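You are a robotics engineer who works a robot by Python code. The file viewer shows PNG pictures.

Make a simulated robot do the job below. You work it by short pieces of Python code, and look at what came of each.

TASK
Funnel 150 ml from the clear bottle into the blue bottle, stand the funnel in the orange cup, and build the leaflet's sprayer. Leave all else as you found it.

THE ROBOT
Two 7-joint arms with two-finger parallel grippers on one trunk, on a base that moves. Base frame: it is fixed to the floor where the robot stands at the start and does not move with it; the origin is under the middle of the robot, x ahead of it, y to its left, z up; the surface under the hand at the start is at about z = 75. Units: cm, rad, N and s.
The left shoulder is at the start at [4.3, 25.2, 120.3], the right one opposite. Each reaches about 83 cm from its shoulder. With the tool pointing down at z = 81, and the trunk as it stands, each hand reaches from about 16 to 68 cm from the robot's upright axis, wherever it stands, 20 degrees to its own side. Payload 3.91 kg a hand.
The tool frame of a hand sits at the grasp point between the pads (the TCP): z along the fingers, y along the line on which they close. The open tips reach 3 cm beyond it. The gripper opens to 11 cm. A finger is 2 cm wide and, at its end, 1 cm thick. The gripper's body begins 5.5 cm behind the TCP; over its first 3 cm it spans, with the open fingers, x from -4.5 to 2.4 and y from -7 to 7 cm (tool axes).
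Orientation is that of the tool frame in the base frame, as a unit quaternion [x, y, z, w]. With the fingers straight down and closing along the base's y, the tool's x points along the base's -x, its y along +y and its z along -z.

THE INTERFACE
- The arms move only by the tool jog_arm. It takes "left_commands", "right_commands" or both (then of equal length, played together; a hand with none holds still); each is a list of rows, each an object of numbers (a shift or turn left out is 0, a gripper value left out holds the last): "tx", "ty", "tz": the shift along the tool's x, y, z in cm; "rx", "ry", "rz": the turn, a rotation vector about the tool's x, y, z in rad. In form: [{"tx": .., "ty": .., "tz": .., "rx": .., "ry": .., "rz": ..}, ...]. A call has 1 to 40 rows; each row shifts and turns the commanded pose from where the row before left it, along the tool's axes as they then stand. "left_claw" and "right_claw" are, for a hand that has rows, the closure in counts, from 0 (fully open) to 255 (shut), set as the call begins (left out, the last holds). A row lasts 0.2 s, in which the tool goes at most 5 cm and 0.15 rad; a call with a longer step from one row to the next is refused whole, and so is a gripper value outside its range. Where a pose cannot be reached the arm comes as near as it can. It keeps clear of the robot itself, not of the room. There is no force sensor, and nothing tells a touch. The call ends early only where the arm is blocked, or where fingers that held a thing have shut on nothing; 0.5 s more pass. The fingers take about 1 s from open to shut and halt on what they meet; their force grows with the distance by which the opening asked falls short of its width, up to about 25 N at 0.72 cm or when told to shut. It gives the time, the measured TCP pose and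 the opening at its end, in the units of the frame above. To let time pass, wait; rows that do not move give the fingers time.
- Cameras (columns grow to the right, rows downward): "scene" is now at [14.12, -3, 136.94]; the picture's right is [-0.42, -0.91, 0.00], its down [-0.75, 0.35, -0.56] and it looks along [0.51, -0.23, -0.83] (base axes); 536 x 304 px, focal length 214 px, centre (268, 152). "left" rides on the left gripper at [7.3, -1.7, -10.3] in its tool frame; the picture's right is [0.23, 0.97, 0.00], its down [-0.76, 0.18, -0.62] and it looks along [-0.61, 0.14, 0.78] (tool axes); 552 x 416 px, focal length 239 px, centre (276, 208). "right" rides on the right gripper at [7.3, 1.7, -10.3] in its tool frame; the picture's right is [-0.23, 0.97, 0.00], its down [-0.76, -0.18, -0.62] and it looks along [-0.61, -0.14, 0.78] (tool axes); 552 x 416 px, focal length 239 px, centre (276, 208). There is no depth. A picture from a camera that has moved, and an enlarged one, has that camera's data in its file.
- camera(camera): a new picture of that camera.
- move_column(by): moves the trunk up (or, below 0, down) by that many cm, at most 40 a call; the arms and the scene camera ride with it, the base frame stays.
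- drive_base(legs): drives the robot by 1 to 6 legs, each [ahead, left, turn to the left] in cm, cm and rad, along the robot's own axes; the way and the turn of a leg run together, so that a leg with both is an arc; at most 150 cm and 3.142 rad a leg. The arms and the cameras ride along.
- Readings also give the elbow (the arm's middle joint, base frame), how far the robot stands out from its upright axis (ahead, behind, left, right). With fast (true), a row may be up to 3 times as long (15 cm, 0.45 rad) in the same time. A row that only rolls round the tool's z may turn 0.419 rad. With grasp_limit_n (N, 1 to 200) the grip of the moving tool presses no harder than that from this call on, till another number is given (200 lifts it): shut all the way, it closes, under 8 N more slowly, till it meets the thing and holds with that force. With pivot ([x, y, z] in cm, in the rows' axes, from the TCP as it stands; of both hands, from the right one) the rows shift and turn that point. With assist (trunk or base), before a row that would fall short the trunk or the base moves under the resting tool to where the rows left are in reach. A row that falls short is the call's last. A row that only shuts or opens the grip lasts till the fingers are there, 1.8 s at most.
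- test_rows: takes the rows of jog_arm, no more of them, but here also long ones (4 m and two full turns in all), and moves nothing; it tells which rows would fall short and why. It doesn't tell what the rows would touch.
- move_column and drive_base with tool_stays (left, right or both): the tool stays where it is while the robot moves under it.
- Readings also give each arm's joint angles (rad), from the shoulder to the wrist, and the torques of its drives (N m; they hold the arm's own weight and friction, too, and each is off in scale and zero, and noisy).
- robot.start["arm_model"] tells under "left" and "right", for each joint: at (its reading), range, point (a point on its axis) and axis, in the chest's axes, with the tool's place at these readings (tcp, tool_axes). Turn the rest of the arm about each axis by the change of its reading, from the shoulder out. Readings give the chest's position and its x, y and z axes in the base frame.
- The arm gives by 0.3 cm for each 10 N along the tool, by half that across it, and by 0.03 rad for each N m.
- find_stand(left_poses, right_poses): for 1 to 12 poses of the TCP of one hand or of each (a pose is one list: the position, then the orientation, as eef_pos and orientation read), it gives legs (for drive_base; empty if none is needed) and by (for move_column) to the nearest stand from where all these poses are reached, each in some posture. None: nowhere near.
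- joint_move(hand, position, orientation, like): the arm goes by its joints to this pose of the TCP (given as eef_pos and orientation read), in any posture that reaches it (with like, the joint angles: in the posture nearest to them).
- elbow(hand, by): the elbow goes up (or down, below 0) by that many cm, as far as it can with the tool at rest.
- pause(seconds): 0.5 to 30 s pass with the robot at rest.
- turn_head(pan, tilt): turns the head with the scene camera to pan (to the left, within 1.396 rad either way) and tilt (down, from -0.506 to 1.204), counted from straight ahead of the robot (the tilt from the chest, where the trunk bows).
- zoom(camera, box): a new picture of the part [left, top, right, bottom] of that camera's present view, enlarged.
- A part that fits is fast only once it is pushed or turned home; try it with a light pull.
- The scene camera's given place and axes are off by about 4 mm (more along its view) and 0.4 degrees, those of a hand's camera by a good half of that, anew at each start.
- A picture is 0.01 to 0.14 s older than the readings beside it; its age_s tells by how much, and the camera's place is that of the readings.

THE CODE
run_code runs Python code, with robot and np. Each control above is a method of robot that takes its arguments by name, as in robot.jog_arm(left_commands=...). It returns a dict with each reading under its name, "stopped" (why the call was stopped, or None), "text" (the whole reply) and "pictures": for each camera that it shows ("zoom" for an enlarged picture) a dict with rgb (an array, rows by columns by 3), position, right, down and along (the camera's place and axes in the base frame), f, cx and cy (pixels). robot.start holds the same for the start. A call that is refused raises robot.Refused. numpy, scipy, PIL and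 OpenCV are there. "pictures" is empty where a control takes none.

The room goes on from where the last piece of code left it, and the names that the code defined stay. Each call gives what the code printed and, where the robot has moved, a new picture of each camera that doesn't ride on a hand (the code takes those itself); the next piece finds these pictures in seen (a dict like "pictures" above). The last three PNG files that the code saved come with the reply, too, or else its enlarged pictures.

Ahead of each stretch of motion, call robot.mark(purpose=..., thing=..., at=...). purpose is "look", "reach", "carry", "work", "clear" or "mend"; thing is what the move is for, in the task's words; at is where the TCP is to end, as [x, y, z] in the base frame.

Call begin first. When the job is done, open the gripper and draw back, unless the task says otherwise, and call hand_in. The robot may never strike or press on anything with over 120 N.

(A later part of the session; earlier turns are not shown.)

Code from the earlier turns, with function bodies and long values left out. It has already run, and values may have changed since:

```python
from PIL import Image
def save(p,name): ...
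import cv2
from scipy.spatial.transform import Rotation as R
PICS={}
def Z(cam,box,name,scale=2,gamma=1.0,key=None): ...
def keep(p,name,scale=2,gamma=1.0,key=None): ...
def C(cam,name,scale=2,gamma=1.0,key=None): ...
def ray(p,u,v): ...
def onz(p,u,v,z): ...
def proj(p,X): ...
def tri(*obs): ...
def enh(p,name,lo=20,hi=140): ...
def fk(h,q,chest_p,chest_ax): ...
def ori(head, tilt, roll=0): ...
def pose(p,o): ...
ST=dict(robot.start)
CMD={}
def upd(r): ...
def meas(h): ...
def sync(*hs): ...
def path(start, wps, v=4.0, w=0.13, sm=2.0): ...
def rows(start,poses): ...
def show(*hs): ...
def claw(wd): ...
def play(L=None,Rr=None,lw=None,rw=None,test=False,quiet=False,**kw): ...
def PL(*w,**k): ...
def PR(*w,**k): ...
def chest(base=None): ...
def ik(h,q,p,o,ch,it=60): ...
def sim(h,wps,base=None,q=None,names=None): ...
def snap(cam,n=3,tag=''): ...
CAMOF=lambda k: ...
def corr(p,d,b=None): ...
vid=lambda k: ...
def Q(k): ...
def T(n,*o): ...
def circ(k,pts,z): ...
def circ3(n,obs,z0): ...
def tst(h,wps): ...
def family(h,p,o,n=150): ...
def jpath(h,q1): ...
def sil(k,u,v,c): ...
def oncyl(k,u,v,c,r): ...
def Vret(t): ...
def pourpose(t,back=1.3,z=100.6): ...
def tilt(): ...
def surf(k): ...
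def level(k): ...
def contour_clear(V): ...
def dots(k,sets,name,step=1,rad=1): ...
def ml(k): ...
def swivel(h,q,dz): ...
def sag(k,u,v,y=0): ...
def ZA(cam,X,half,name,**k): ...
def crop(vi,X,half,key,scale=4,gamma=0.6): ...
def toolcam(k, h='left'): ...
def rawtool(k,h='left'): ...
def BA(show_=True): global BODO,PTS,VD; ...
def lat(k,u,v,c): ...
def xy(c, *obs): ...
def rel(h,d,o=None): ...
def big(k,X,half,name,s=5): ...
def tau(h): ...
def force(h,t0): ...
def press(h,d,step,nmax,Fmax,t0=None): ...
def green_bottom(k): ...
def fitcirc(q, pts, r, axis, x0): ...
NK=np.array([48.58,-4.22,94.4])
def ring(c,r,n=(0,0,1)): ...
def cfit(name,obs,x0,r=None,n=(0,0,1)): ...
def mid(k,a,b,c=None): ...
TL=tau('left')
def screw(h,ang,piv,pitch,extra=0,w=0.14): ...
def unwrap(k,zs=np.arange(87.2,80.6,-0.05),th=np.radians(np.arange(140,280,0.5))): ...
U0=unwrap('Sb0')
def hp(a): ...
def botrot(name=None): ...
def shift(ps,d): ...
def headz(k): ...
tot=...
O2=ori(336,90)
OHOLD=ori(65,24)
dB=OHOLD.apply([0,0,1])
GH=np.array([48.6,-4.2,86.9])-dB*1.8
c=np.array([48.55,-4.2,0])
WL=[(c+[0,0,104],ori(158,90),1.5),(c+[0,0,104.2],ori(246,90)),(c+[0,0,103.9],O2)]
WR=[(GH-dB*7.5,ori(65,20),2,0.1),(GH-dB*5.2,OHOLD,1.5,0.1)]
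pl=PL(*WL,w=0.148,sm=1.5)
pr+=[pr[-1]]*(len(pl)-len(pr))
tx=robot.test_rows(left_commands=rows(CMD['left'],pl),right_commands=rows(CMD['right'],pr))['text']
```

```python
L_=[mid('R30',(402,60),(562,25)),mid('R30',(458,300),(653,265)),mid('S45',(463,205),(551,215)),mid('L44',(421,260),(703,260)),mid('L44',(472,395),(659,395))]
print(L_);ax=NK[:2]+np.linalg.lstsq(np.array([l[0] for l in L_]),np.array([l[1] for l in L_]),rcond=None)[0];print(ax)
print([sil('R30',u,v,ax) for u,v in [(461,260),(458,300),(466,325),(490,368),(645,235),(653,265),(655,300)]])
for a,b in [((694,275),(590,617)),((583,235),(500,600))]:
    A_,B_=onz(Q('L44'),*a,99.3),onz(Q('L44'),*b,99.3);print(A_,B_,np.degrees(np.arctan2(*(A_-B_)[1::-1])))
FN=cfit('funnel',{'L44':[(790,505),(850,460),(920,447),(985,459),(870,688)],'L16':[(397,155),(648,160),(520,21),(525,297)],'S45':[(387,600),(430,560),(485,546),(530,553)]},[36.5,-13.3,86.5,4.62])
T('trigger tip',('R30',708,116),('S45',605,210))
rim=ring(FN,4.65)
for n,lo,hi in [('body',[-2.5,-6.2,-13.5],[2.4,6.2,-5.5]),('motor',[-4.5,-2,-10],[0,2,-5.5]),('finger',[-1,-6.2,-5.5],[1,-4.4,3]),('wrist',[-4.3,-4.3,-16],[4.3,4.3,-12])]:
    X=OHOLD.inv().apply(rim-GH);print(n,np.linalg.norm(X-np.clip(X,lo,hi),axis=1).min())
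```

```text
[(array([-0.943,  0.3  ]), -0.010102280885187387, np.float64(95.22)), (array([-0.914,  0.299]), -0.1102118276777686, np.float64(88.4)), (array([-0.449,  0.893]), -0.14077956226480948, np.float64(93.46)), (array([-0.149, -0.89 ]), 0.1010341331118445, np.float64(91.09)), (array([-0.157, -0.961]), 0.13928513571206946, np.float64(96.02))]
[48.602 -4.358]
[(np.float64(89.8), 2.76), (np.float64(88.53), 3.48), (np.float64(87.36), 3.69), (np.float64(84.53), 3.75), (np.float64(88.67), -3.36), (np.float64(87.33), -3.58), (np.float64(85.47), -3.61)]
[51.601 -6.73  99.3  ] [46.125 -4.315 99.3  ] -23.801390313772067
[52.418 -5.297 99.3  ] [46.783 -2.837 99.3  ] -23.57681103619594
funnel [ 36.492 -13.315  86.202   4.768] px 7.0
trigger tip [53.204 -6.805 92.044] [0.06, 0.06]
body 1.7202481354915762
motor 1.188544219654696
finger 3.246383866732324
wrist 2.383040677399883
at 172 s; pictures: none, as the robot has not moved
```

```python
AX=np.array([48.6,-4.33]);GH=np.r_[AX,87.0]-dB*1.8-[0.05,0,-0.05];O2=ori(336.3,90)
robot.mark(purpose='reach',thing='blue bottle (to hold it) and pump head',at=GH.tolist())
play(L=PL((np.r_[AX-[0.08,0],100.85],O2),v=1.2),Rr=PR((GH,OHOLD),v=1.5))
play(L=[CMD['left']],lw=0);assert 1.5<ST['left_grip_width']<1.9
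Z('left',[165,45,385,245],'b.png',key='L45',gamma=0.6);ZA('scene',NK+[-3,-4,-3],90,'c.png',key='S46',gamma=0.6);C('right','a.png',gamma=0.7,key='R31');
```

```text
t 173.2 rows 6
left [ 48.49  -4.08 100.7 ] err [-0.03  0.25 -0.15] rot [ 0.004  0.001 -0.001] grip 4.2 elbow [23.82, 14.37, 122.4]
  q [1.997, 0.504, -1.731, 1.464, -1.478, 1.47, 0.326] tau [21.32, 2.47, 6.13, 0.03, 0.06, -0.12, -0.23]
right [47.94 -5.72 87.81] err [0.085 0.1   0.028] rot [0.003 0.    0.   ] grip 9.02 elbow [38.79, -45.84, 114.13]
  q [1.777, 0.017, -2.213, 1.388, -0.398, -0.483, -0.935] tau [18.46, -0.89, 7.07, -0.13, -0.38, -0.55, 0.05]
t 174.0 rows 1
left [ 48.48  -4.09 100.7 ] err [-0.04  0.24 -0.15] rot [ 0.004  0.001 -0.001] grip 1.68 elbow [23.82, 14.37, 122.4]
  q [1.997, 0.504, -1.731, 1.464, -1.478, 1.47, 0.326] tau [20.73, 2.32, 6.34, -0.44, -0.01, -0.15, -0.21]
at 174 s; pictures: scene, b.png, c.png, a.png
```

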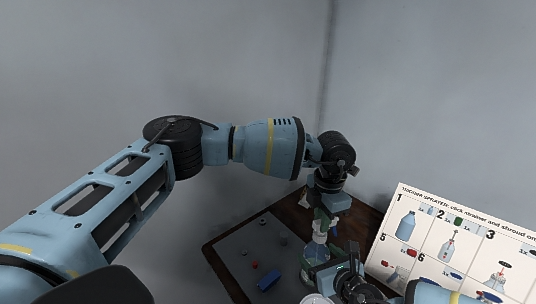

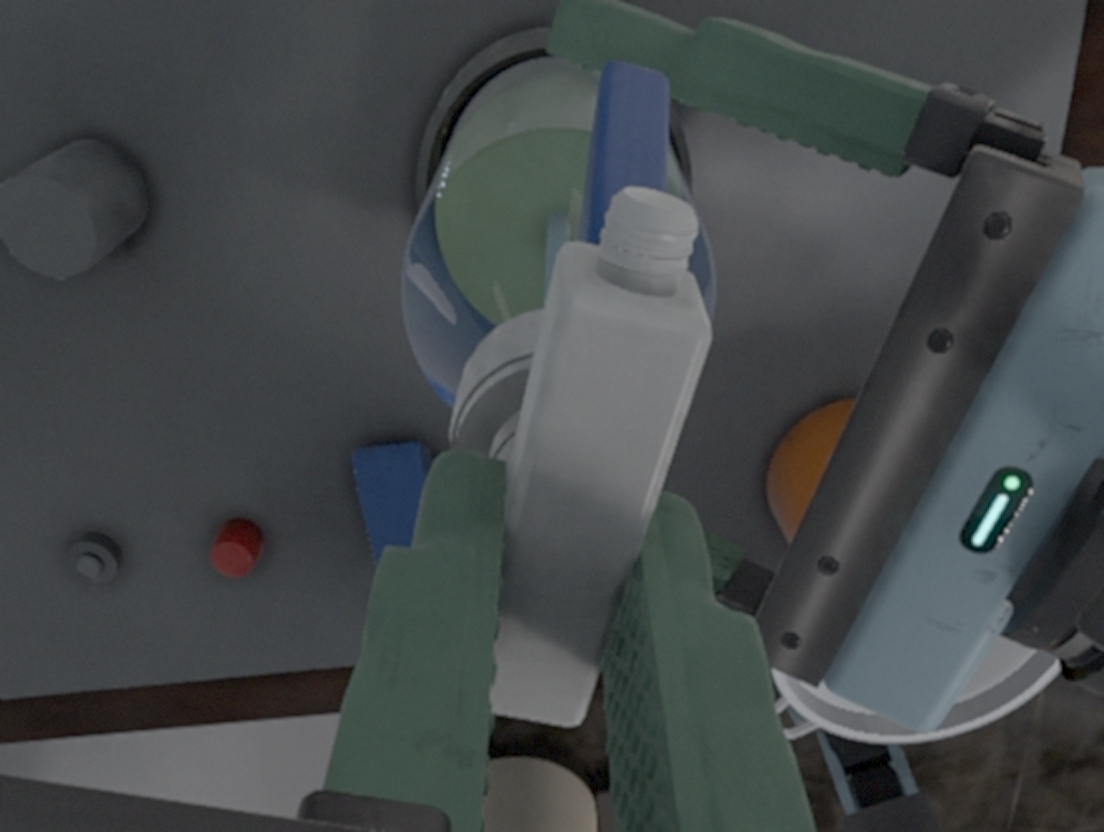

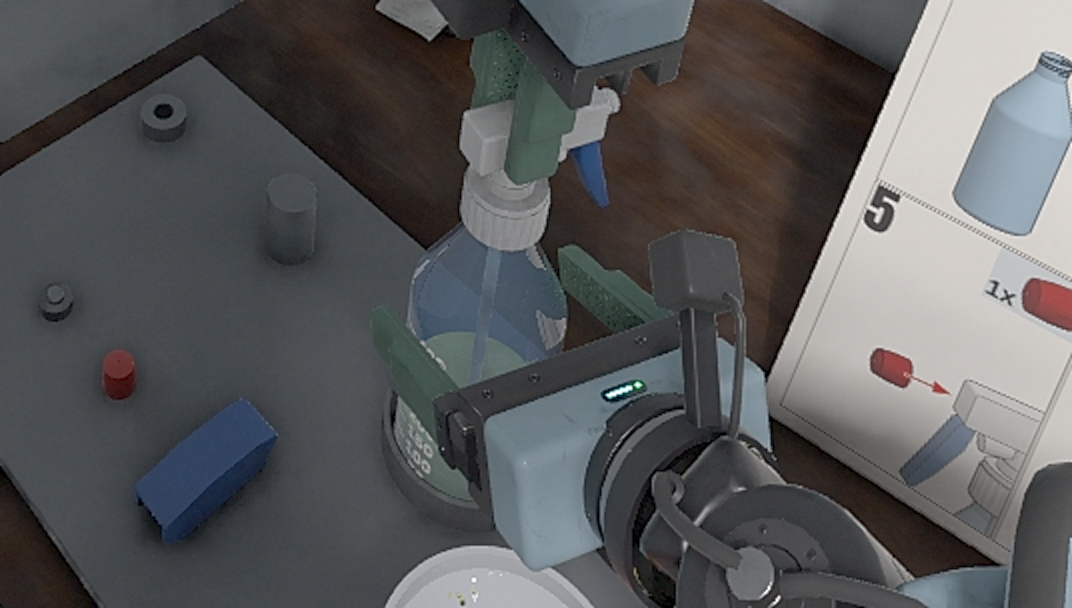

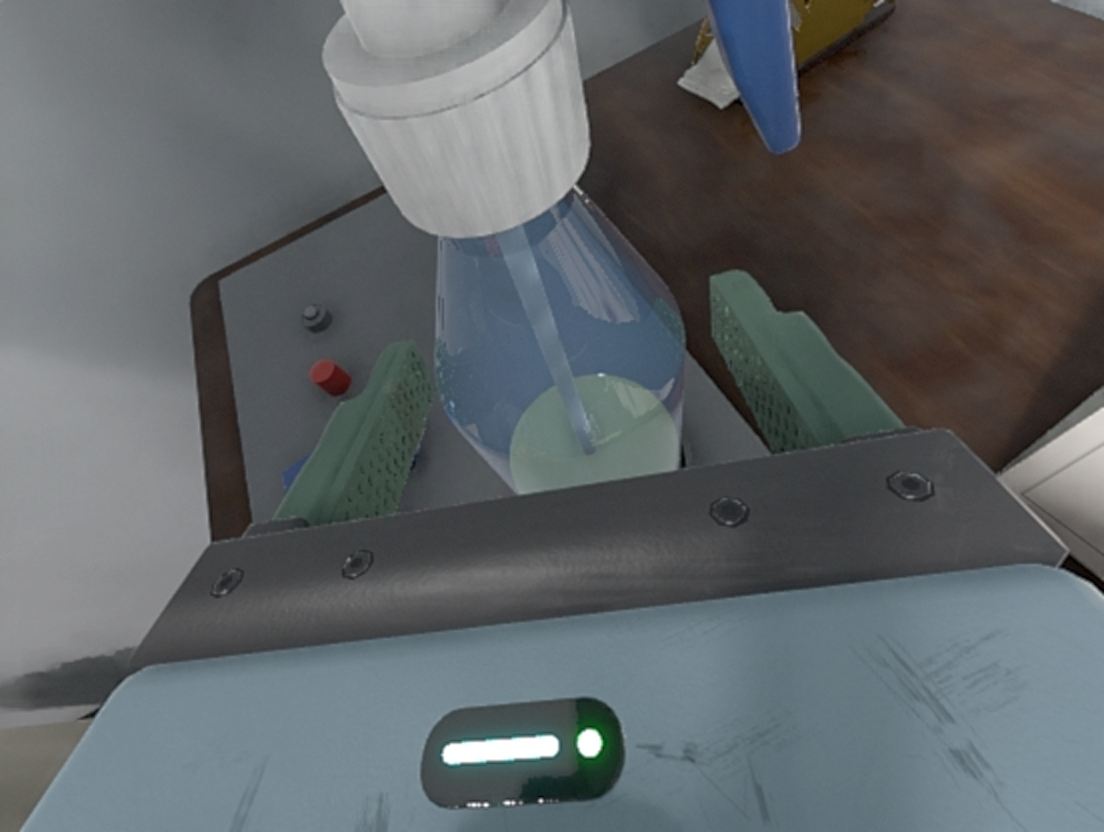

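```python
play(Rr=[CMD['right']],rw=0,grasp_limit_n=16);assert 6.7<ST['right_grip_width']<7.4
robot.mark(purpose='work',thing='screw the pump head tight',at=[48.55,-4.3,100.5])
TL,TR=tau('left'),tau('right');tot=0
ZA('scene',NK+[0,0,-9],45,None,key='Sb1',gamma=0.6)
def step(a,extra=0,w=0.148):
    global tot
    r=play(L=screw('left',np.radians(a),[0,0,0],0.38,extra,w=w),quiet=True,grasp_limit_n=25);tot+=a;p,o=meas('left');dt=tau('left')[6]+0.2
    print(tot,p,'lag',(o*CMD['left'][1].inv()).as_rotvec(),'F',force('left',TL).round(1),'dt7 %.2f'%dt,'q7',ST['left_joint angles'][6],'grip',ST['left_grip_width'],ST['right_grip_width'],'dtR',(tau('right')-TR)[4:]);return dt
for i in range(11):
    dt=step(16.5,0.1 if i==0 else 0)
    if dt<-0.16 or ST['left_grip_width']>1.78: break
Z('left',[165,45,385,245],'b.png',key='L46',gamma=0.6);ZA('scene',NK+[0,0,-9],45,None,key='Sb2',gamma=0.6);C('right','a.png',gamma=0.7,key='R32')
Image.fromarray(np.hstack([PICS[k]['rgb'][:,280:800] for k in('Sb1','Sb2')])).save('c.png')
```

```text
t 175.3 rows 1
right [47.8 -5.9 87.8] err [-0.055 -0.08   0.018] rot [ 0.003 -0.001  0.003] grip 7.12 elbow [38.99, -45.76, 114.18]
  q [1.777, 0.017, -2.215, 1.389, -0.398, -0.485, -0.935] tau [18.77, -0.67, 6.91, -0.79, -0.24, -0.65, 0.02]
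16.5 [ 48.51  -4.09 100.69] lag [ 0.001 -0.003 -0.001] F [-0.7  0.6 -0. ] dt7 -0.05 q7 0.042 grip 1.68 7.12 dtR [-0.13  0.05 -0.01]
33.0 [ 48.47  -4.15 100.69] lag [ 0.005 -0.003 -0.   ] F [ 1.5  3.3 -2.3] dt7 -0.09 q7 -0.246 grip 1.68 7.12 dtR [-0.28  0.05  0.  ]
49.5 [ 48.47  -4.19 100.68] lag [ 0.005 -0.006 -0.005] F [ 1.5  3.  -0.1] dt7 -0.04 q7 -0.538 grip 1.69 7.12 dtR [-0.21 -0.18  0.  ]
66.0 [ 48.48  -4.3  100.63] lag [ 0.006 -0.006 -0.002] F [0.8 2.5 3. ] dt7 -0.04 q7 -0.822 grip 1.69 7.12 dtR [-0.06  0.01  0.02]
82.5 [ 48.53  -4.32 100.61] lag [ 0.009 -0.008 -0.005] F [1.  3.2 2.2] dt7 -0.06 q7 -1.112 grip 1.69 7.12 dtR [0.01 0.14 0.04]
99.0 [ 48.69  -4.35 100.61] lag [ 0.006 -0.006  0.001] F [1.9 4.4 2.5] dt7 -0.06 q7 -1.398 grip 1.69 7.12 dtR [-0.26 -0.1   0.  ]
115.5 [ 48.71  -4.38 100.6 ] lag [ 0.007 -0.006 -0.002] F [2.4 2.9 3.1] dt7 -0.07 q7 -1.688 grip 1.69 7.12 dtR [-0.26 -0.14 -0.03]
132.0 [ 48.67  -4.37 100.58] lag [ 0.004 -0.009 -0.003] F [3.  0.8 1.5] dt7 -0.03 q7 -1.972 grip 1.69 7.12 dtR [ 0.06 -0.13  0.11]
148.5 [ 48.64  -4.39 100.58] lag [ 0.005 -0.008 -0.006] F [ 3.6  0.8 -0.2] dt7 -0.07 q7 -2.262 grip 1.69 7.12 dtR [-0.03 -0.31  0.08]
165.0 [ 48.58  -4.43 100.58] lag [ 0.004 -0.004 -0.002] F [3.2 1.3 1.7] dt7 -0.04 q7 -2.552 grip 1.69 7.12 dtR [-0.12 -0.29  0.07]
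181.5 [ 48.49  -4.36 100.42] lag [ 0.001 -0.004 -0.008] F [ 3.5 -0.4  2. ] dt7 0.03 q7 -2.841 grip 1.69 7.12 dtR [ 0.2  -0.3   0.09]
at 184 s; pictures: scene, b.png, a.png, c.png
```

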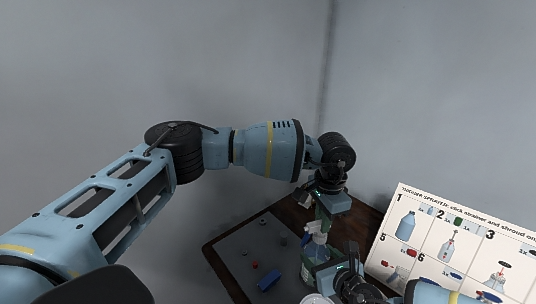

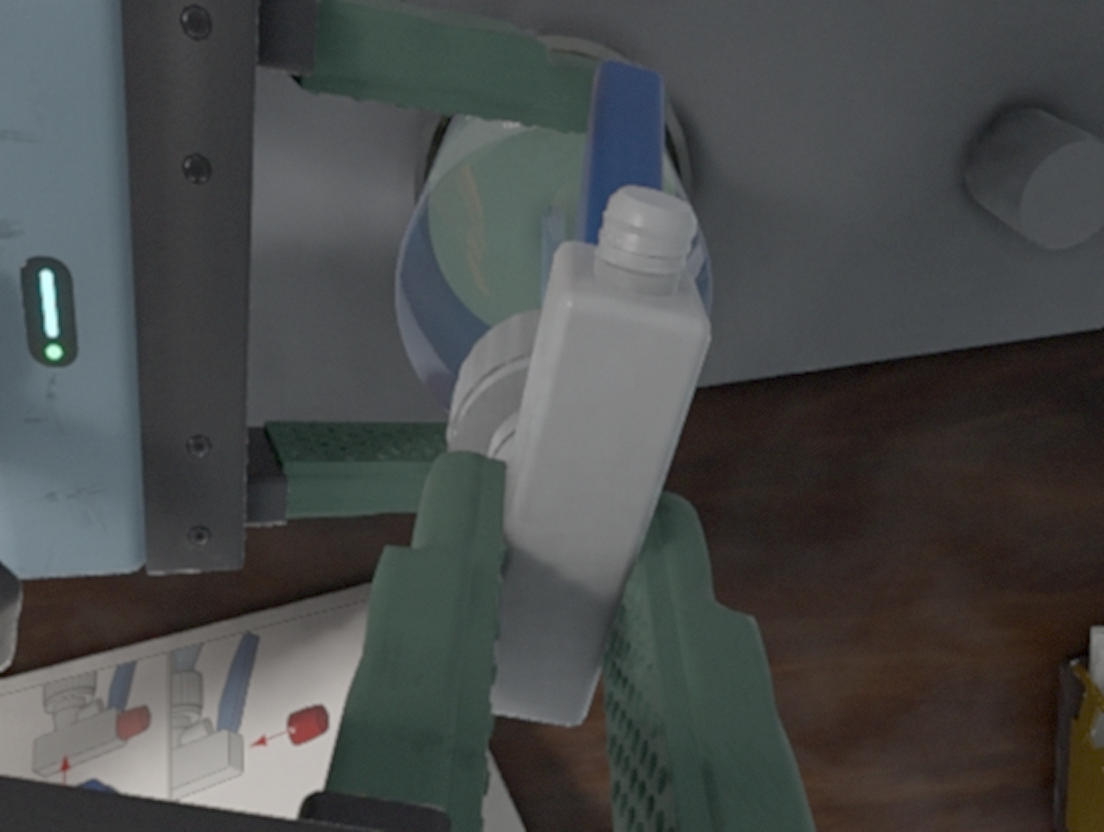

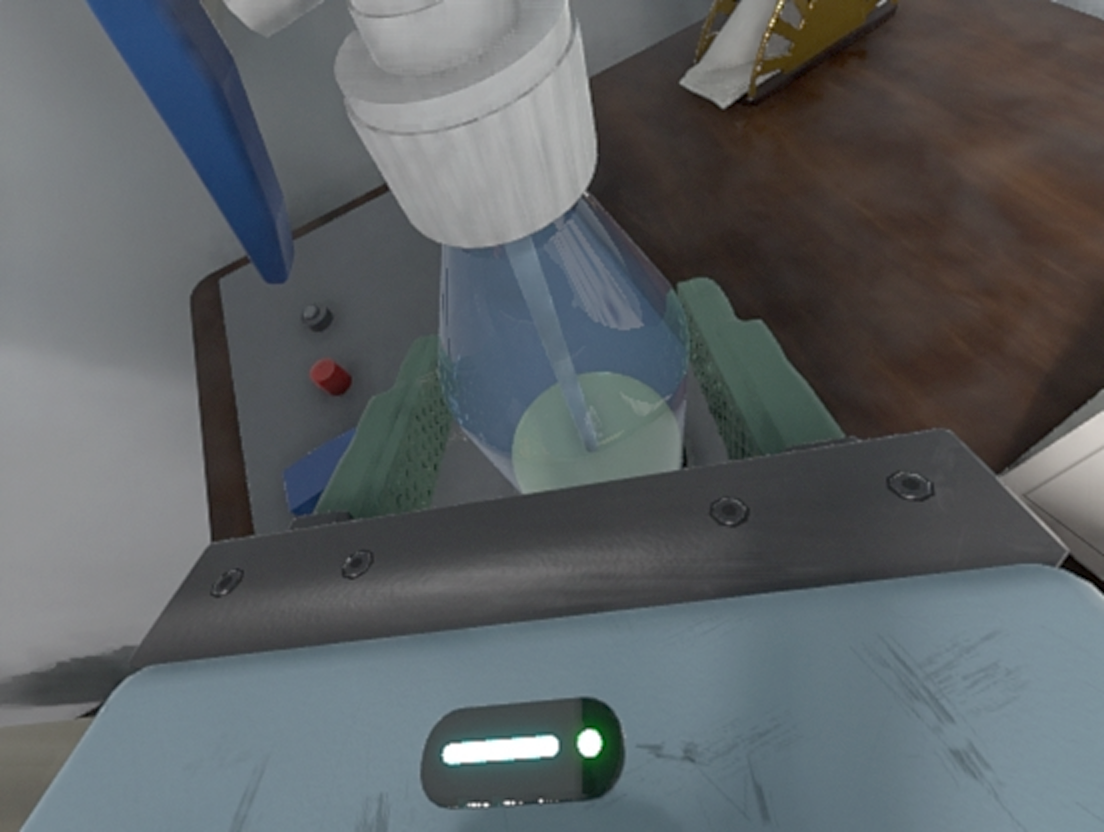

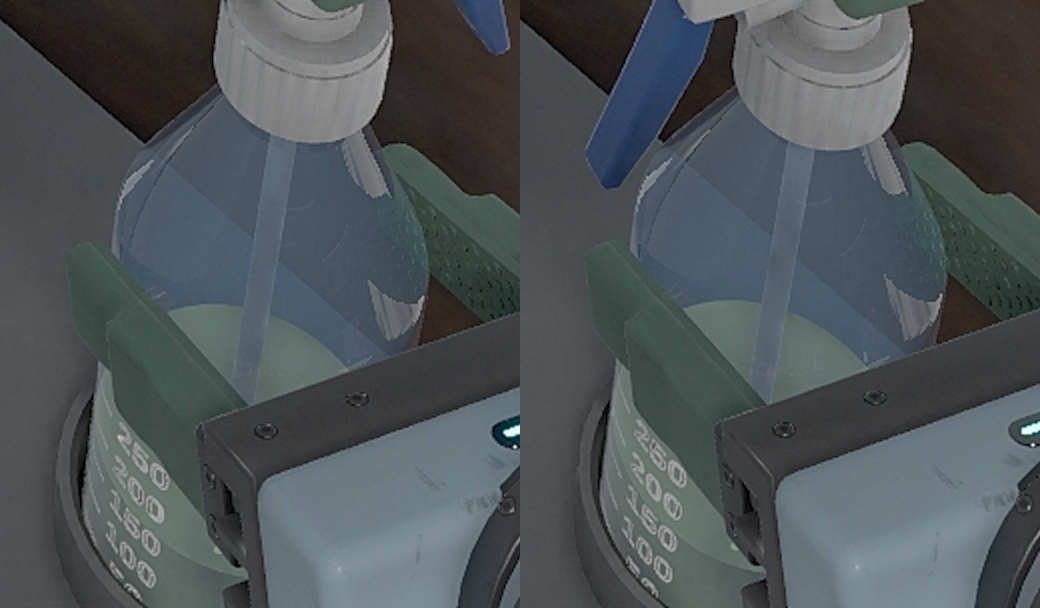

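```python
def regrip(z):
    o=CMD['left'][1];c=np.array([48.52,-4.3,z])
    play(L=[(c,o)],lw=4.2,quiet=True);assert ST['left_grip_width']>3.5
    rz=lambda a:o*R.from_rotvec([0,0,-np.radians(a)])
    play(L=PL((c+[0,0,2.7],rz(8),1.5),(c+[0,0,3],rz(90)),(c+[0,0,2.7],rz(172)),(c,rz(180),1.3),w=0.148,sm=1.2),quiet=True)
    play(L=[CMD['left']],lw=0);assert 1.5<ST['left_grip_width']<1.9
regrip(100.62)
TL,TR=tau('left'),tau('right')
for i in range(11):
    dt=step(16.4,0.1 if i==0 else 0)
    if dt<-0.17 or ST['left_grip_width']>1.78: break
Z('left',[165,45,385,245],'b.png',key='L46',gamma=0.6);ZA('scene',NK+[0,0,-9],45,None,key='Sb3',gamma=0.6)
Image.fromarray(np.hstack([PICS[k]['rgb'][:,280:800] for k in('Sb2','Sb3')])).save('c.png')
```

```text
t 190.7 rows 1
left [ 48.48  -4.29 100.41] err [-0.04  0.01 -0.21] rot [ 0.006  0.001 -0.002] grip 1.71 elbow [24.02, 13.88, 123.48]
  q [2.025, 0.496, -1.782, 1.466, -1.452, 1.435, 0.3] tau [21.0, 1.43, 6.28, -0.14, 0.26, -0.2, -0.21]
197.9 [ 48.42  -4.35 100.43] lag [ 0.005  0.002 -0.004] F [-0.2 -0.1  2.1] dt7 -0.04 q7 0.012 grip 1.66 7.12 dtR [ 0.13  0.21 -0.05]
214.3 [ 48.42  -4.33 100.42] lag [ 0.003 -0.002 -0.005] F [ 0.3 -0.7  1. ] dt7 -0.03 q7 -0.274 grip 1.66 7.12 dtR [-0.02  0.02 -0.02]
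230.70000000000002 [ 48.42  -4.31 100.41] lag [ 0.008 -0.003  0.002] F [ 0.5 -0.6 -0.4] dt7 -0.11 q7 -0.555 grip 1.66 7.12 dtR [ 0.17 -0.1   0.  ]
247.10000000000002 [ 48.66  -4.22 100.44] lag [ 0.003 -0.006  0.017] F [ 1.  -0.5  2.7] dt7 -0.55 q7 -0.827 grip 1.69 7.12 dtR [-0.24  0.24 -0.16]
at 194 s; pictures: scene, b.png, c.png
```

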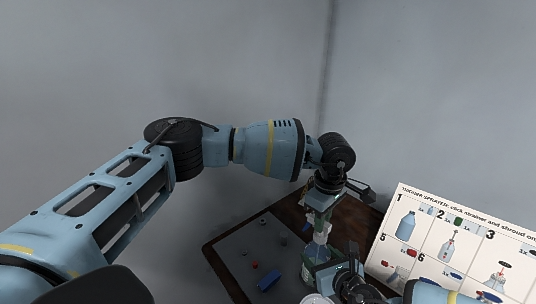

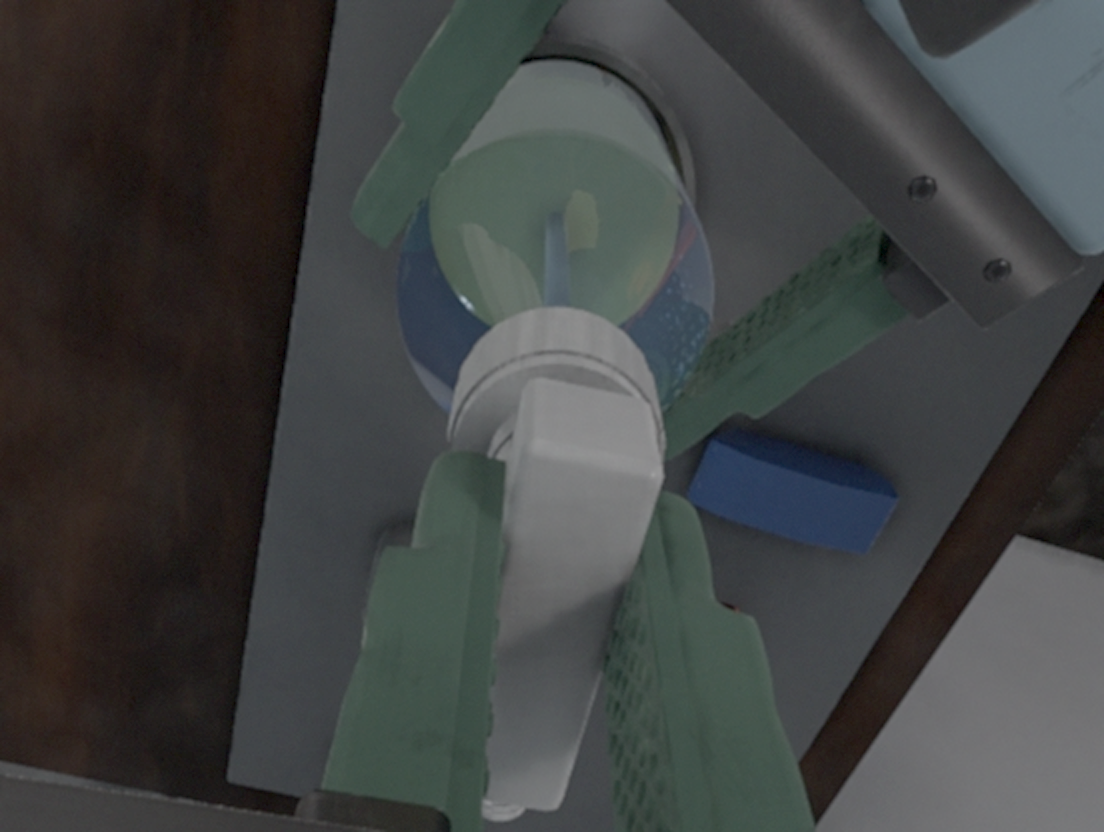

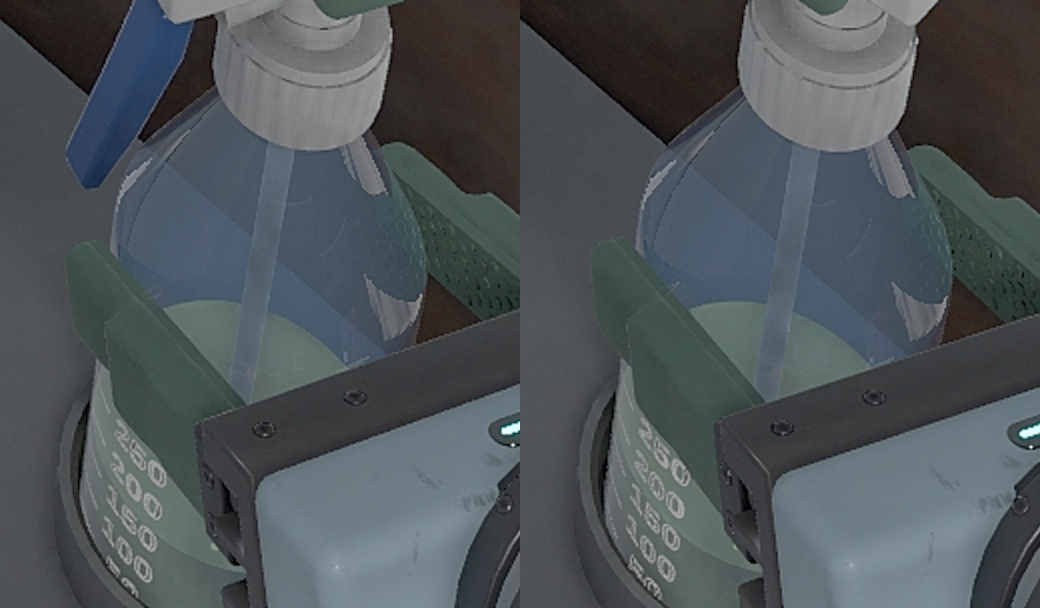

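```python
U1=unwrap('Sb2',zs=np.arange(83.6,78.2,-0.04),th=np.radians(np.arange(140,230,0.25)))
def slip():
    ZA('scene',NK+[0,0,-9],45,None,key='Sb3',gamma=0.6);U=unwrap('Sb3',zs=np.arange(83.6,78.2,-0.04),th=np.radians(np.arange(140,230,0.25)))
    m=cv2.matchTemplate(hp(U),hp(U1)[6:-6,85:175],cv2.TM_CCOEFF_NORMED);_,v,_,l=cv2.minMaxLoc(m);return (l[0]-85)*0.25,round(v,2)
print(slip())
for i in range(4):
    dt=step(3);s=slip();print('   bottle',s)
    if dt<-0.85 or ST['left_grip_width']>1.8 or s[0]<-6: break
Z('left',[165,45,385,245],'b.png',key='L47',gamma=0.6)
Image.fromarray(np.hstack([PICS[k]['rgb'][:,280:800] for k in('Sb2','Sb3')])).save('c.png')
```

```text
(1.25, 0.75)
250.10000000000002 [ 48.56  -4.35 100.43] lag [ 0.007 -0.007  0.014] F [ 2.2 -0.9  3.1] dt7 -0.57 q7 -0.88 grip 1.72 7.2 dtR [-0.1  0.6 -0.2]
   bottle (1.0, 0.52)
253.10000000000002 [ 48.54  -4.31 100.42] lag [ 0.007 -0.002  0.013] F [1.2 0.  2.8] dt7 -0.59 q7 -0.935 grip 1.72 7.15 dtR [-0.26  0.41 -0.23]
   bottle (-3.0, 0.7)
256.1 [ 48.45  -4.33 100.4 ] lag [ 0.001 -0.004  0.013] F [ 0.7 -0.2  2.6] dt7 -0.49 q7 -0.99 grip 1.72 7.14 dtR [-0.03  0.14 -0.15]
   bottle (-5.75, 0.71)
259.1 [ 48.45  -4.35 100.4 ] lag [ 0.001 -0.002  0.008] F [ 0.4 -0.2  2.7] dt7 -0.44 q7 -1.044 grip 1.72 7.1 dtR [-0.12  0.03 -0.06]
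   bottle (-8.75, 0.7)
at 196 s; pictures: scene, b.png, c.png
```

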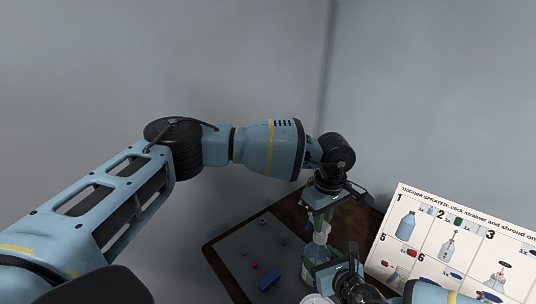

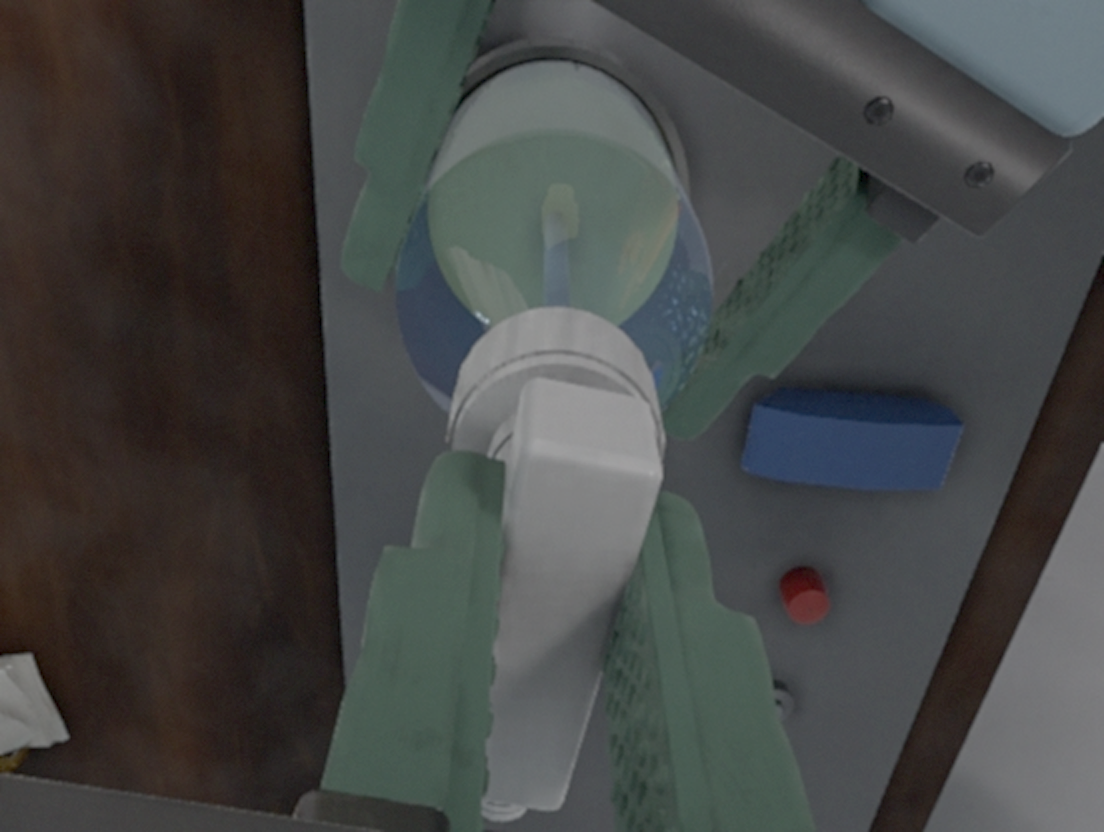

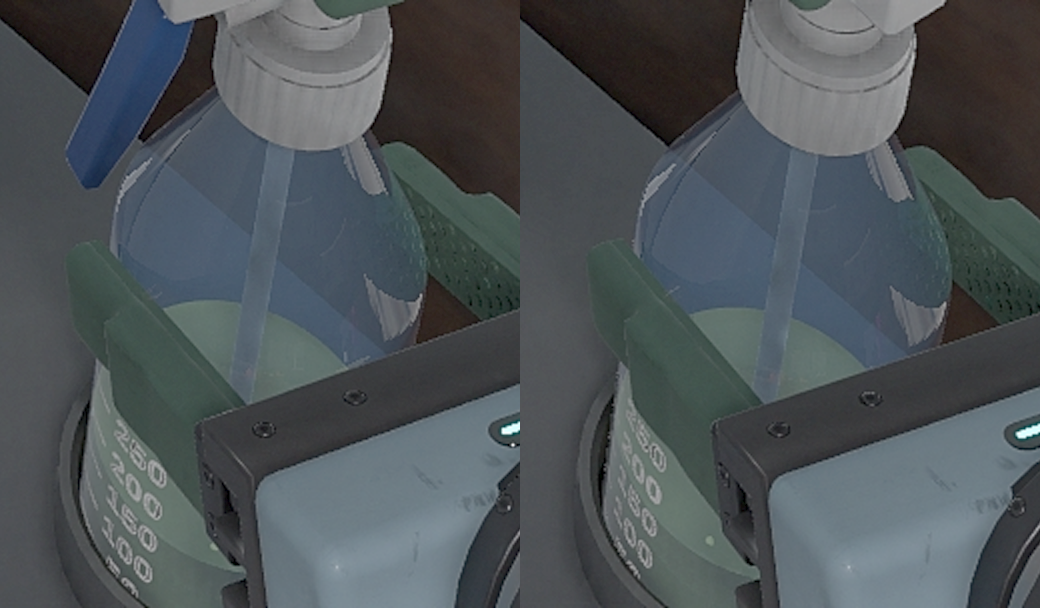

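```python
play(Rr=[CMD['right']]*2,rw=0,grasp_limit_n=200,quiet=True);print(ST['right_grip_width'],slip())
for i in range(3):
    dt=step(3.5);s=slip();print('   bottle',s)
    if dt<-0.95 or ST['left_grip_width']>1.82 or s[0]<-14: break
Z('left',[165,45,385,245],'b.png',key='L48',gamma=0.6)
Image.fromarray(np.hstack([PICS[k]['rgb'][:,280:800] for k in('Sb2','Sb3')])).save('c.png')
```

```text
7.08 (-9.0, 0.68)
262.6 [ 48.47  -4.38 100.4 ] lag [ 0.001 -0.002  0.011] F [ 0.3 -1.4  1. ] dt7 -0.42 q7 -1.101 grip 1.72 7.07 dtR [-0.03  0.04 -0.18]
   bottle (-11.0, 0.59)
266.1 [ 48.57  -4.37 100.41] lag [ 0.002 -0.003  0.022] F [ 0.8 -1.9  0. ] dt7 -0.75 q7 -1.15 grip 1.73 7.0 dtR [-0.25  0.41 -0.2 ]
   bottle (-11.75, 0.5)
269.6 [ 48.42  -4.18 100.44] lag [ 0.001 -0.004  0.02 ] F [ 1.1 -2.3 -0. ] dt7 -0.87 q7 -1.213 grip 1.8 7.03 dtR [-0.04  0.35 -0.23]
   bottle (-12.0, 0.53)
at 198 s; pictures: scene, b.png, c.png
```

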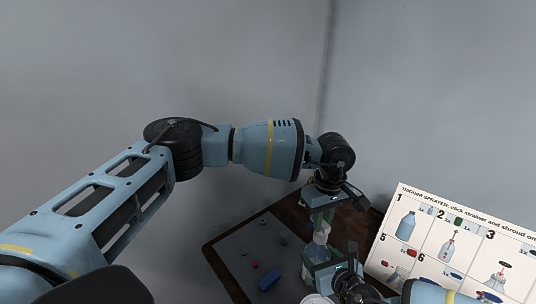

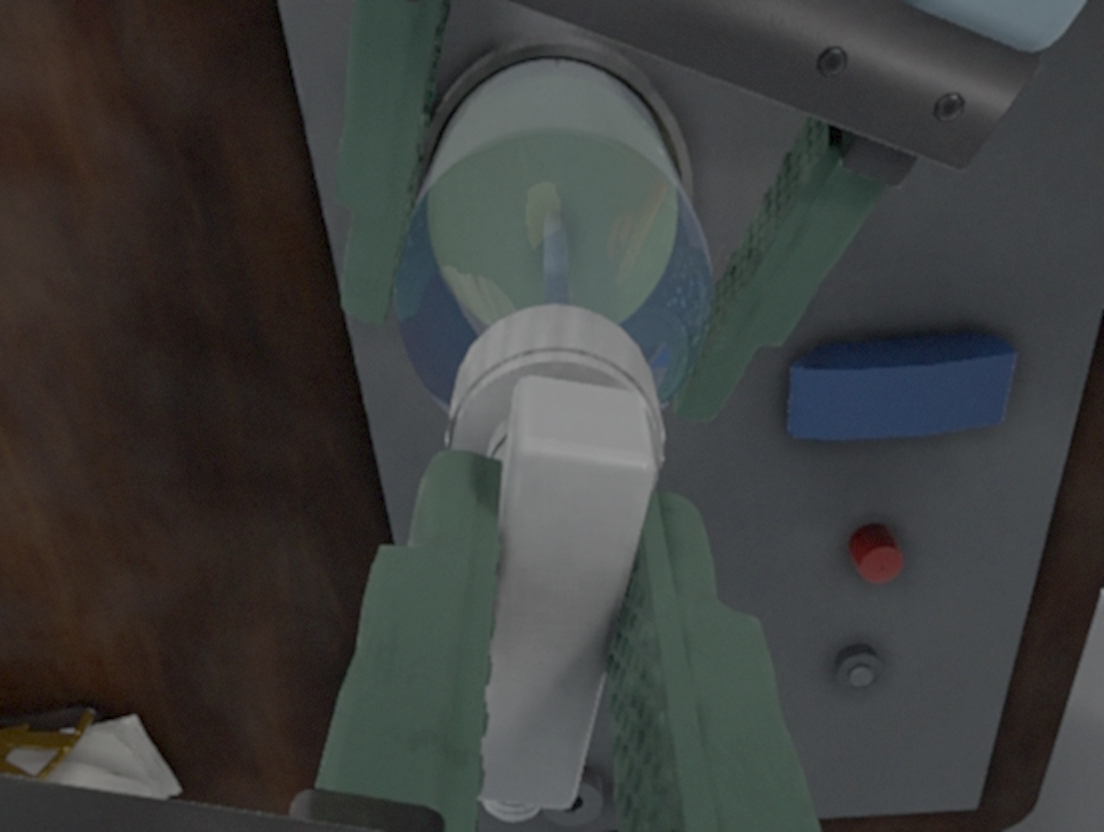

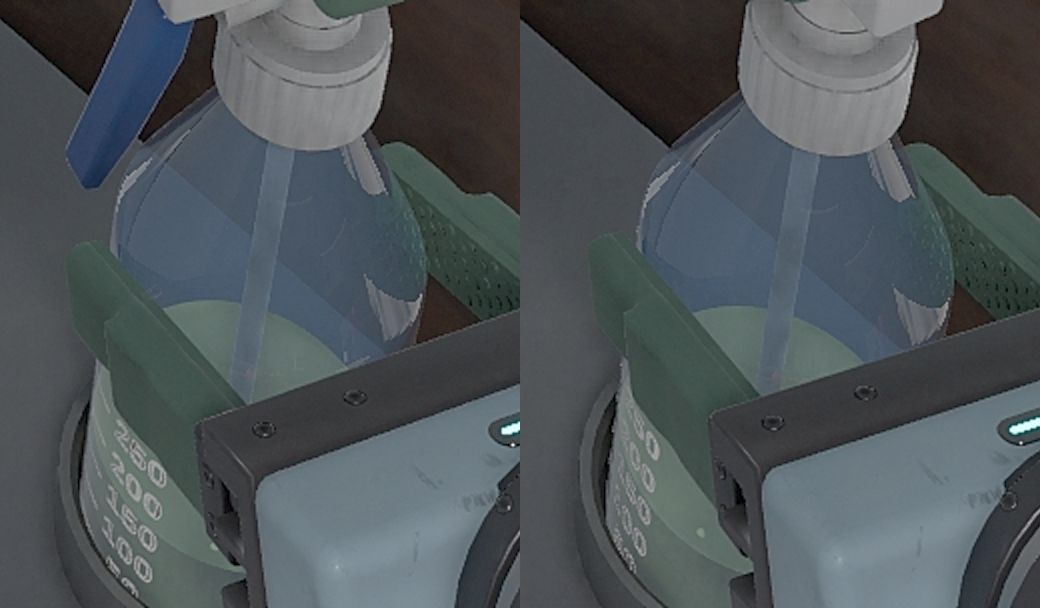

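```python
NZ=PTS['nozzle'];print(NZ)
for F_ in (145,160):
    hd=F_-180;dN=ori(hd,0).apply([0,0,1]);c=np.array([48.55,-4.3,97.9])
    print('front',F_)
    q=sim('left',[([48.5,-4.3,104],ori(hd,90)),([NZ[0],NZ[1],90],ori(hd+20,90)),([NZ[0],NZ[1],79.6],ori(hd+20,90)),([NZ[0],NZ[1]-1,88],ori(hd+20,80)),(c-dN*13,ori(hd,0,60)),(c-dN*12,ori(hd,0,120)),(c-dN*8,ori(hd,0,120)),(c-dN*8,ori(hd,0,0))])
    family('left',c-dN*8,ori(hd,0),40)
```

```text
[38.05  10.517 77.927]
front 145
[ 48.5  -4.3 104. ] q [ 2.07  0.5  -1.74  1.46 -1.42  1.5   0.12] err 0.000 elbow [ 24.  14. 125.] maxy 14
[38.05  10.517 90.   ] q [ 1.89  0.97 -1.89  1.76 -1.64  1.25  0.33] err 0.000 elbow [ 12.  24. 119.] maxy 24
[38.05  10.517 79.6  ] q [ 1.71  0.87 -1.95  1.59 -1.73  1.05  0.32] err 0.000 elbow [ 14.  22. 114.] maxy 24
[38.05   9.517 88.   ] q [ 1.84  1.03 -1.9   1.85 -1.79  1.05  0.42] err 0.000 elbow [ 10.  25. 118.] maxy 25
[37.901  3.156 97.9  ] q [ 0.42  1.16 -0.57  2.03 -2.86 -0.26 -0.36] err 0.000 elbow [ -6.  25. 106.] maxy 28
[38.72   2.583 97.9  ] q [ 0.48  1.14 -0.61  2.02 -2.86 -0.24 -1.41] err 0.000 elbow [ -5.  24. 105.] maxy 25
[41.997  0.289 97.9  ] q [ 0.66  1.05 -0.76  1.96 -2.86 -0.17 -1.41] err 0.000 elbow [ -1.  24. 104.] maxy 24
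[41.997  0.289 97.9  ] q [ 0.7   1.07 -0.81  1.97 -2.7  -0.18  0.53] err 0.000 elbow [ -1.  24. 104.] maxy 24
[ 0.42 -0.07  0.37  1.97 -1.83  1.26 -1.1 ] [ 3. -5. 87.]
[ 0.62 -0.4   0.71  1.97  1.08 -1.65  1.89] [ 10. -14.  91.]
[ 0.36  0.67 -0.2   1.97  1.81 -0.47  2.05] [-4. 15. 94.]
[ 0.52  0.96 -0.55  1.97 -0.55  0.19 -1.7 ] [ -2.  22. 101.]
[ 0.56  0.99 -0.61  1.97  2.83 -0.17  1.22] [ -2.  22. 101.]
[ 0.87  1.13 -1.04  1.97  0.89  0.24 -3.  ] [  0.  25. 107.]
[ 0.96  1.15 -1.15  1.97 -2.13 -0.28  0.04] [  1.  25. 108.]
[ 1.3   1.18 -1.57  1.97  1.27  0.41  3.  ] [  3.  26. 111.]
[-1.15  2.11  0.7   1.97  1.57  0.77  2.91] [ 10.  26. 119.]
[-1.1   2.15  0.61  1.97 -1.54 -0.83 -0.24] [ 11.  25. 121.]
front 160
[ 48.5  -4.3 104. ] q [ 2.07  0.5  -1.75  1.46 -1.41  1.5   0.38] err 0.000 elbow [ 24.  14. 125.] maxy 14
[38.05  10.517 90.   ] q [ 1.9   0.96 -1.91  1.76 -1.64  1.24  0.59] err 0.000 elbow [ 12.  24. 119.] maxy 24
[38.05  10.517 79.6  ] q [ 1.71  0.87 -1.96  1.59 -1.73  1.04  0.58] err 0.000 elbow [ 14.  22. 115.] maxy 24
[38.05   9.517 88.   ] q [ 1.86  1.02 -1.93  1.87 -1.84  1.07  0.73] err 0.000 elbow [ 11.  25. 118.] maxy 25
[36.334  0.146 97.9  ] q [ 0.1   0.8  -0.23  2.24 -2.86  0.13 -0.65] err 0.000 elbow [-11.  17.  96.] maxy 27
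[37.274 -0.196 97.9  ] q [ 0.15  0.78 -0.26  2.22 -2.86  0.15 -1.7 ] err 0.000 elbow [-10.  17.  96.] maxy 17
[41.032 -1.564 97.9  ] q [ 0.31  0.72 -0.36  2.14 -2.86  0.2  -1.71] err 0.000 elbow [-5. 16. 94.] maxy 16
[41.032 -1.564 97.9  ] q [ 0.28  0.66 -0.3   2.14 -2.59  0.23  0.07] err 0.000 elbow [-6. 14. 93.] maxy 16
[ 0.22  0.08  0.1   2.14  1.1  -0.74  2.29] [-5. -3. 87.]
[ 0.27 -0.21  0.29  2.14 -2.07  1.02 -1.04] [ -1. -11.  87.]
[ 0.35 -0.4   0.44  2.14  1.02 -1.21  1.98] [  2. -16.  89.]
[ 0.23  0.5  -0.17  2.14 -2.24  0.35 -0.38] [-6. 10. 91.]
[ 0.25  0.59 -0.24  2.14  0.75 -0.28  2.97] [-6. 12. 92.]
[ 0.29  0.69 -0.34  2.14 -2.73  0.21  0.23] [-6. 15. 94.]
[ 0.3   0.71 -0.35  2.14  0.32 -0.21 -2.81] [-6. 16. 94.]
[ 0.38  0.83 -0.48  2.14  2.86  0.2   1.01] [-5. 19. 97.]
[ 0.39  0.85 -0.51  2.14 -0.39 -0.21 -2.01] [-4. 19. 97.]
[ 0.53  0.97 -0.72  2.14  2.32  0.31  1.66] [ -3.  22. 101.]
[ 0.6   1.01 -0.8   2.14 -0.9  -0.35 -1.38] [ -2.  23. 102.]
[ 1.2   1.14 -1.53  2.14 -1.09 -0.63 -0.99] [  3.  26. 109.]
[ 2.02  0.9  -2.55  2.14  2.08  1.08  2.47] [ 13.  24. 120.]
[-1.12  2.24  0.58  2.14 -1.06 -1.08 -0.67] [ 13.  24. 120.]
[ 2.03  0.9  -2.56  2.14 -1.06 -1.09 -0.67] [ 13.  24. 120.]
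at 198 s; pictures: none, as the robot has not moved
```

```python
robot.mark(purpose='work',thing='light pull on the head and turn the bottle to face the left hand',at=[48.55,-4.27,100.7])
play(Rr=[CMD['right']]*2,rw=8.8,grasp_limit_n=25,quiet=True);assert ST['right_grip_width']>8.3
show('left');TL=tau('left');ZA('scene',NK+[0,0,-9],45,None,key='Sb1',gamma=0.6)
O3=ori(343,90);c=np.array([48.57,-4.27,0])
play(L=PL((c+[0,0,100.95],ori(256,90),0.3),(c+[0,0,100.95],O3),sm=1.5));print(force('left',TL))
ZA('scene',NK+[0,0,-9],45,None,key='Sb3',gamma=0.6)
play(L=PL((c+[0,0,100.55],O3),v=0.4,sm=1));print(force('left',TL))
ZA('scene',NK+[0,0,-9],45,None,key='Sb4',gamma=0.6)
Image.fromarray(np.hstack([PICS[k]['rgb'][:,280:800] for k in('Sb3','Sb4')])).save('c.png');C('right','a.png',gamma=0.7,key='R33');
```

```text
left [ 48.38  -4.17 100.44] err [-0.14  0.13 -0.02] rot [ 0.001 -0.002 -0.004] grip 1.71 elbow [23.93, 14.1, 122.41]
  q [1.986, 0.506, -1.723, 1.468, -1.491, 1.464, -1.241] tau [20.79, 1.75, 5.98, -0.45, 0.0, -0.02, -0.17]
t 202.2 rows 15
left [ 48.67  -4.32 100.64] err [ 0.1  -0.05 -0.31] rot [ 0.005  0.003 -0.002] grip 1.71 elbow [23.96, 13.6, 123.8]
  q [2.03, 0.492, -1.78, 1.454, -1.443, 1.44, 0.435] tau [21.84, 2.18, 6.73, -0.56, 0.09, -0.07, -0.17]
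[ 0.052  0.093 -2.21 ]
t 202.9 rows 2
left [ 48.64  -4.33 100.42] err [ 0.07 -0.06 -0.13] rot [ 0.003  0.004 -0.004] grip 1.71 elbow [24.13, 13.69, 123.24]
  q [2.025, 0.49, -1.782, 1.454, -1.447, 1.436, 0.431] tau [21.29, 1.42, 6.19, -0.7, -0.02, -0.24, -0.24]
[-1.092  0.463 -0.262]
at 203 s; pictures: scene, c.png, a.png
```

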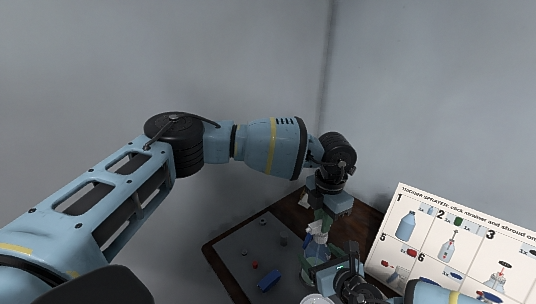

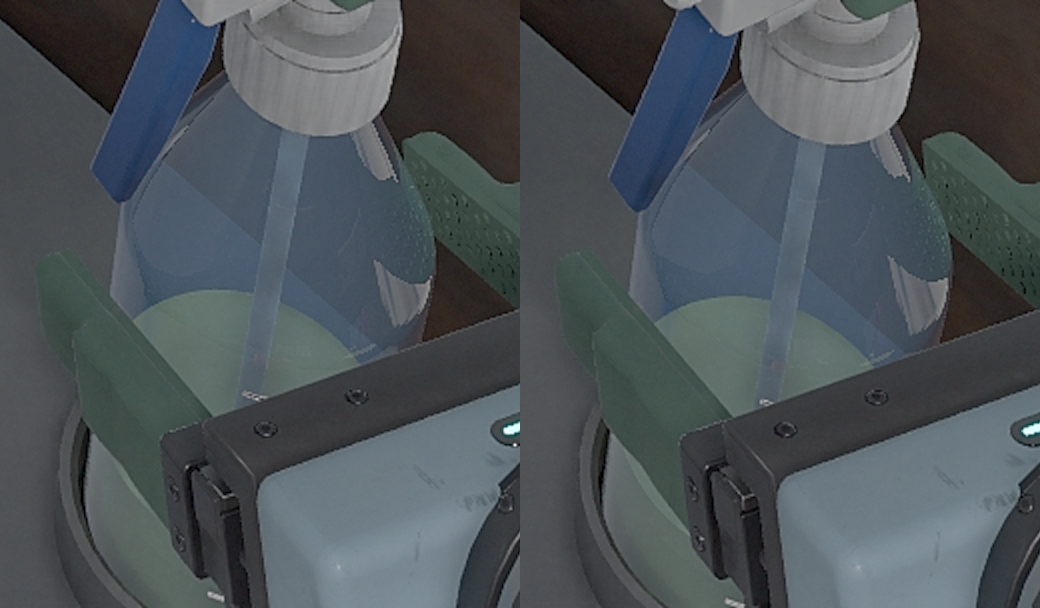

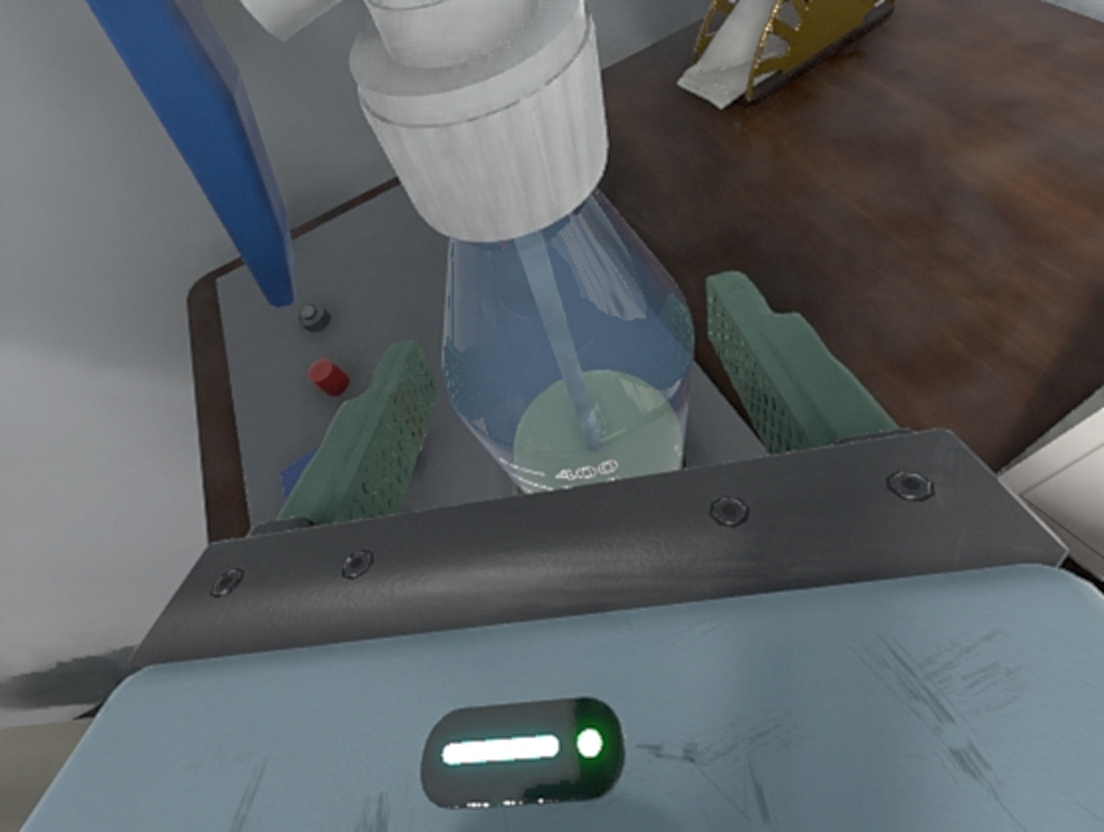

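```python
robot.mark(purpose='clear',thing='pump head',at=[46,-1,105])
play(L=[CMD['left']]*2,Rr=[CMD['right']]*2,lw=3.8,rw=0,grasp_limit_n=25);assert ST['left_grip_width']>3.4
play(L=PL(([48.57,-4.27,104.2],O3,2),([45.5,-1,105],ori(325,90))))
show('right')
Z('left',[185,45,405,245],'b.png',key='L49',gamma=0.7);ZA('scene',[46,-3.5,97],45,'c.png',key='S47',gamma=0.7);
```

```text
t 203.8 rows 2
left [ 48.65  -4.32 100.45] err [ 0.08 -0.05 -0.1 ] rot [ 0.003  0.004 -0.004] grip 3.81 elbow [23.93, 13.85, 123.47]
  q [2.019, 0.49, -1.784, 1.45, -1.447, 1.435, 0.429] tau [21.14, 1.66, 5.95, -0.26, 0.03, -0.16, -0.17]
right [47.83 -5.81 87.73] err [-0.025  0.01  -0.052] rot [ 0.002 -0.003  0.001] grip 7.03 elbow [38.82, -45.81, 114.7]
  q [1.784, 0.005, -2.234, 1.381, -0.41, -0.489, -0.904] tau [18.3, -0.52, 7.06, -0.02, -0.33, -0.55, 0.01]
t 205.5 rows 7
left [ 45.69  -0.9  104.87] err [ 0.19  0.1  -0.13] rot [ 0.001 -0.003 -0.005] grip 3.81 elbow [20.59, 17.55, 124.97]
  q [2.086, 0.632, -1.735, 1.593, -1.428, 1.513, 0.122] tau [20.13, 1.77, 6.35, -0.55, 0.03, -0.06, -0.21]
right [47.83 -5.82 87.73] err [-0.025  0.    -0.052] rot [ 0.002 -0.003  0.001] grip 7.03 elbow [39.04, -45.76, 114.69]
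  q [1.784, 0.005, -2.234, 1.382, -0.41, -0.489, -0.904] tau [18.11, -0.86, 6.92, -0.52, -0.44, -0.59, 0.0]
at 205 s; pictures: scene, b.png, c.png
```

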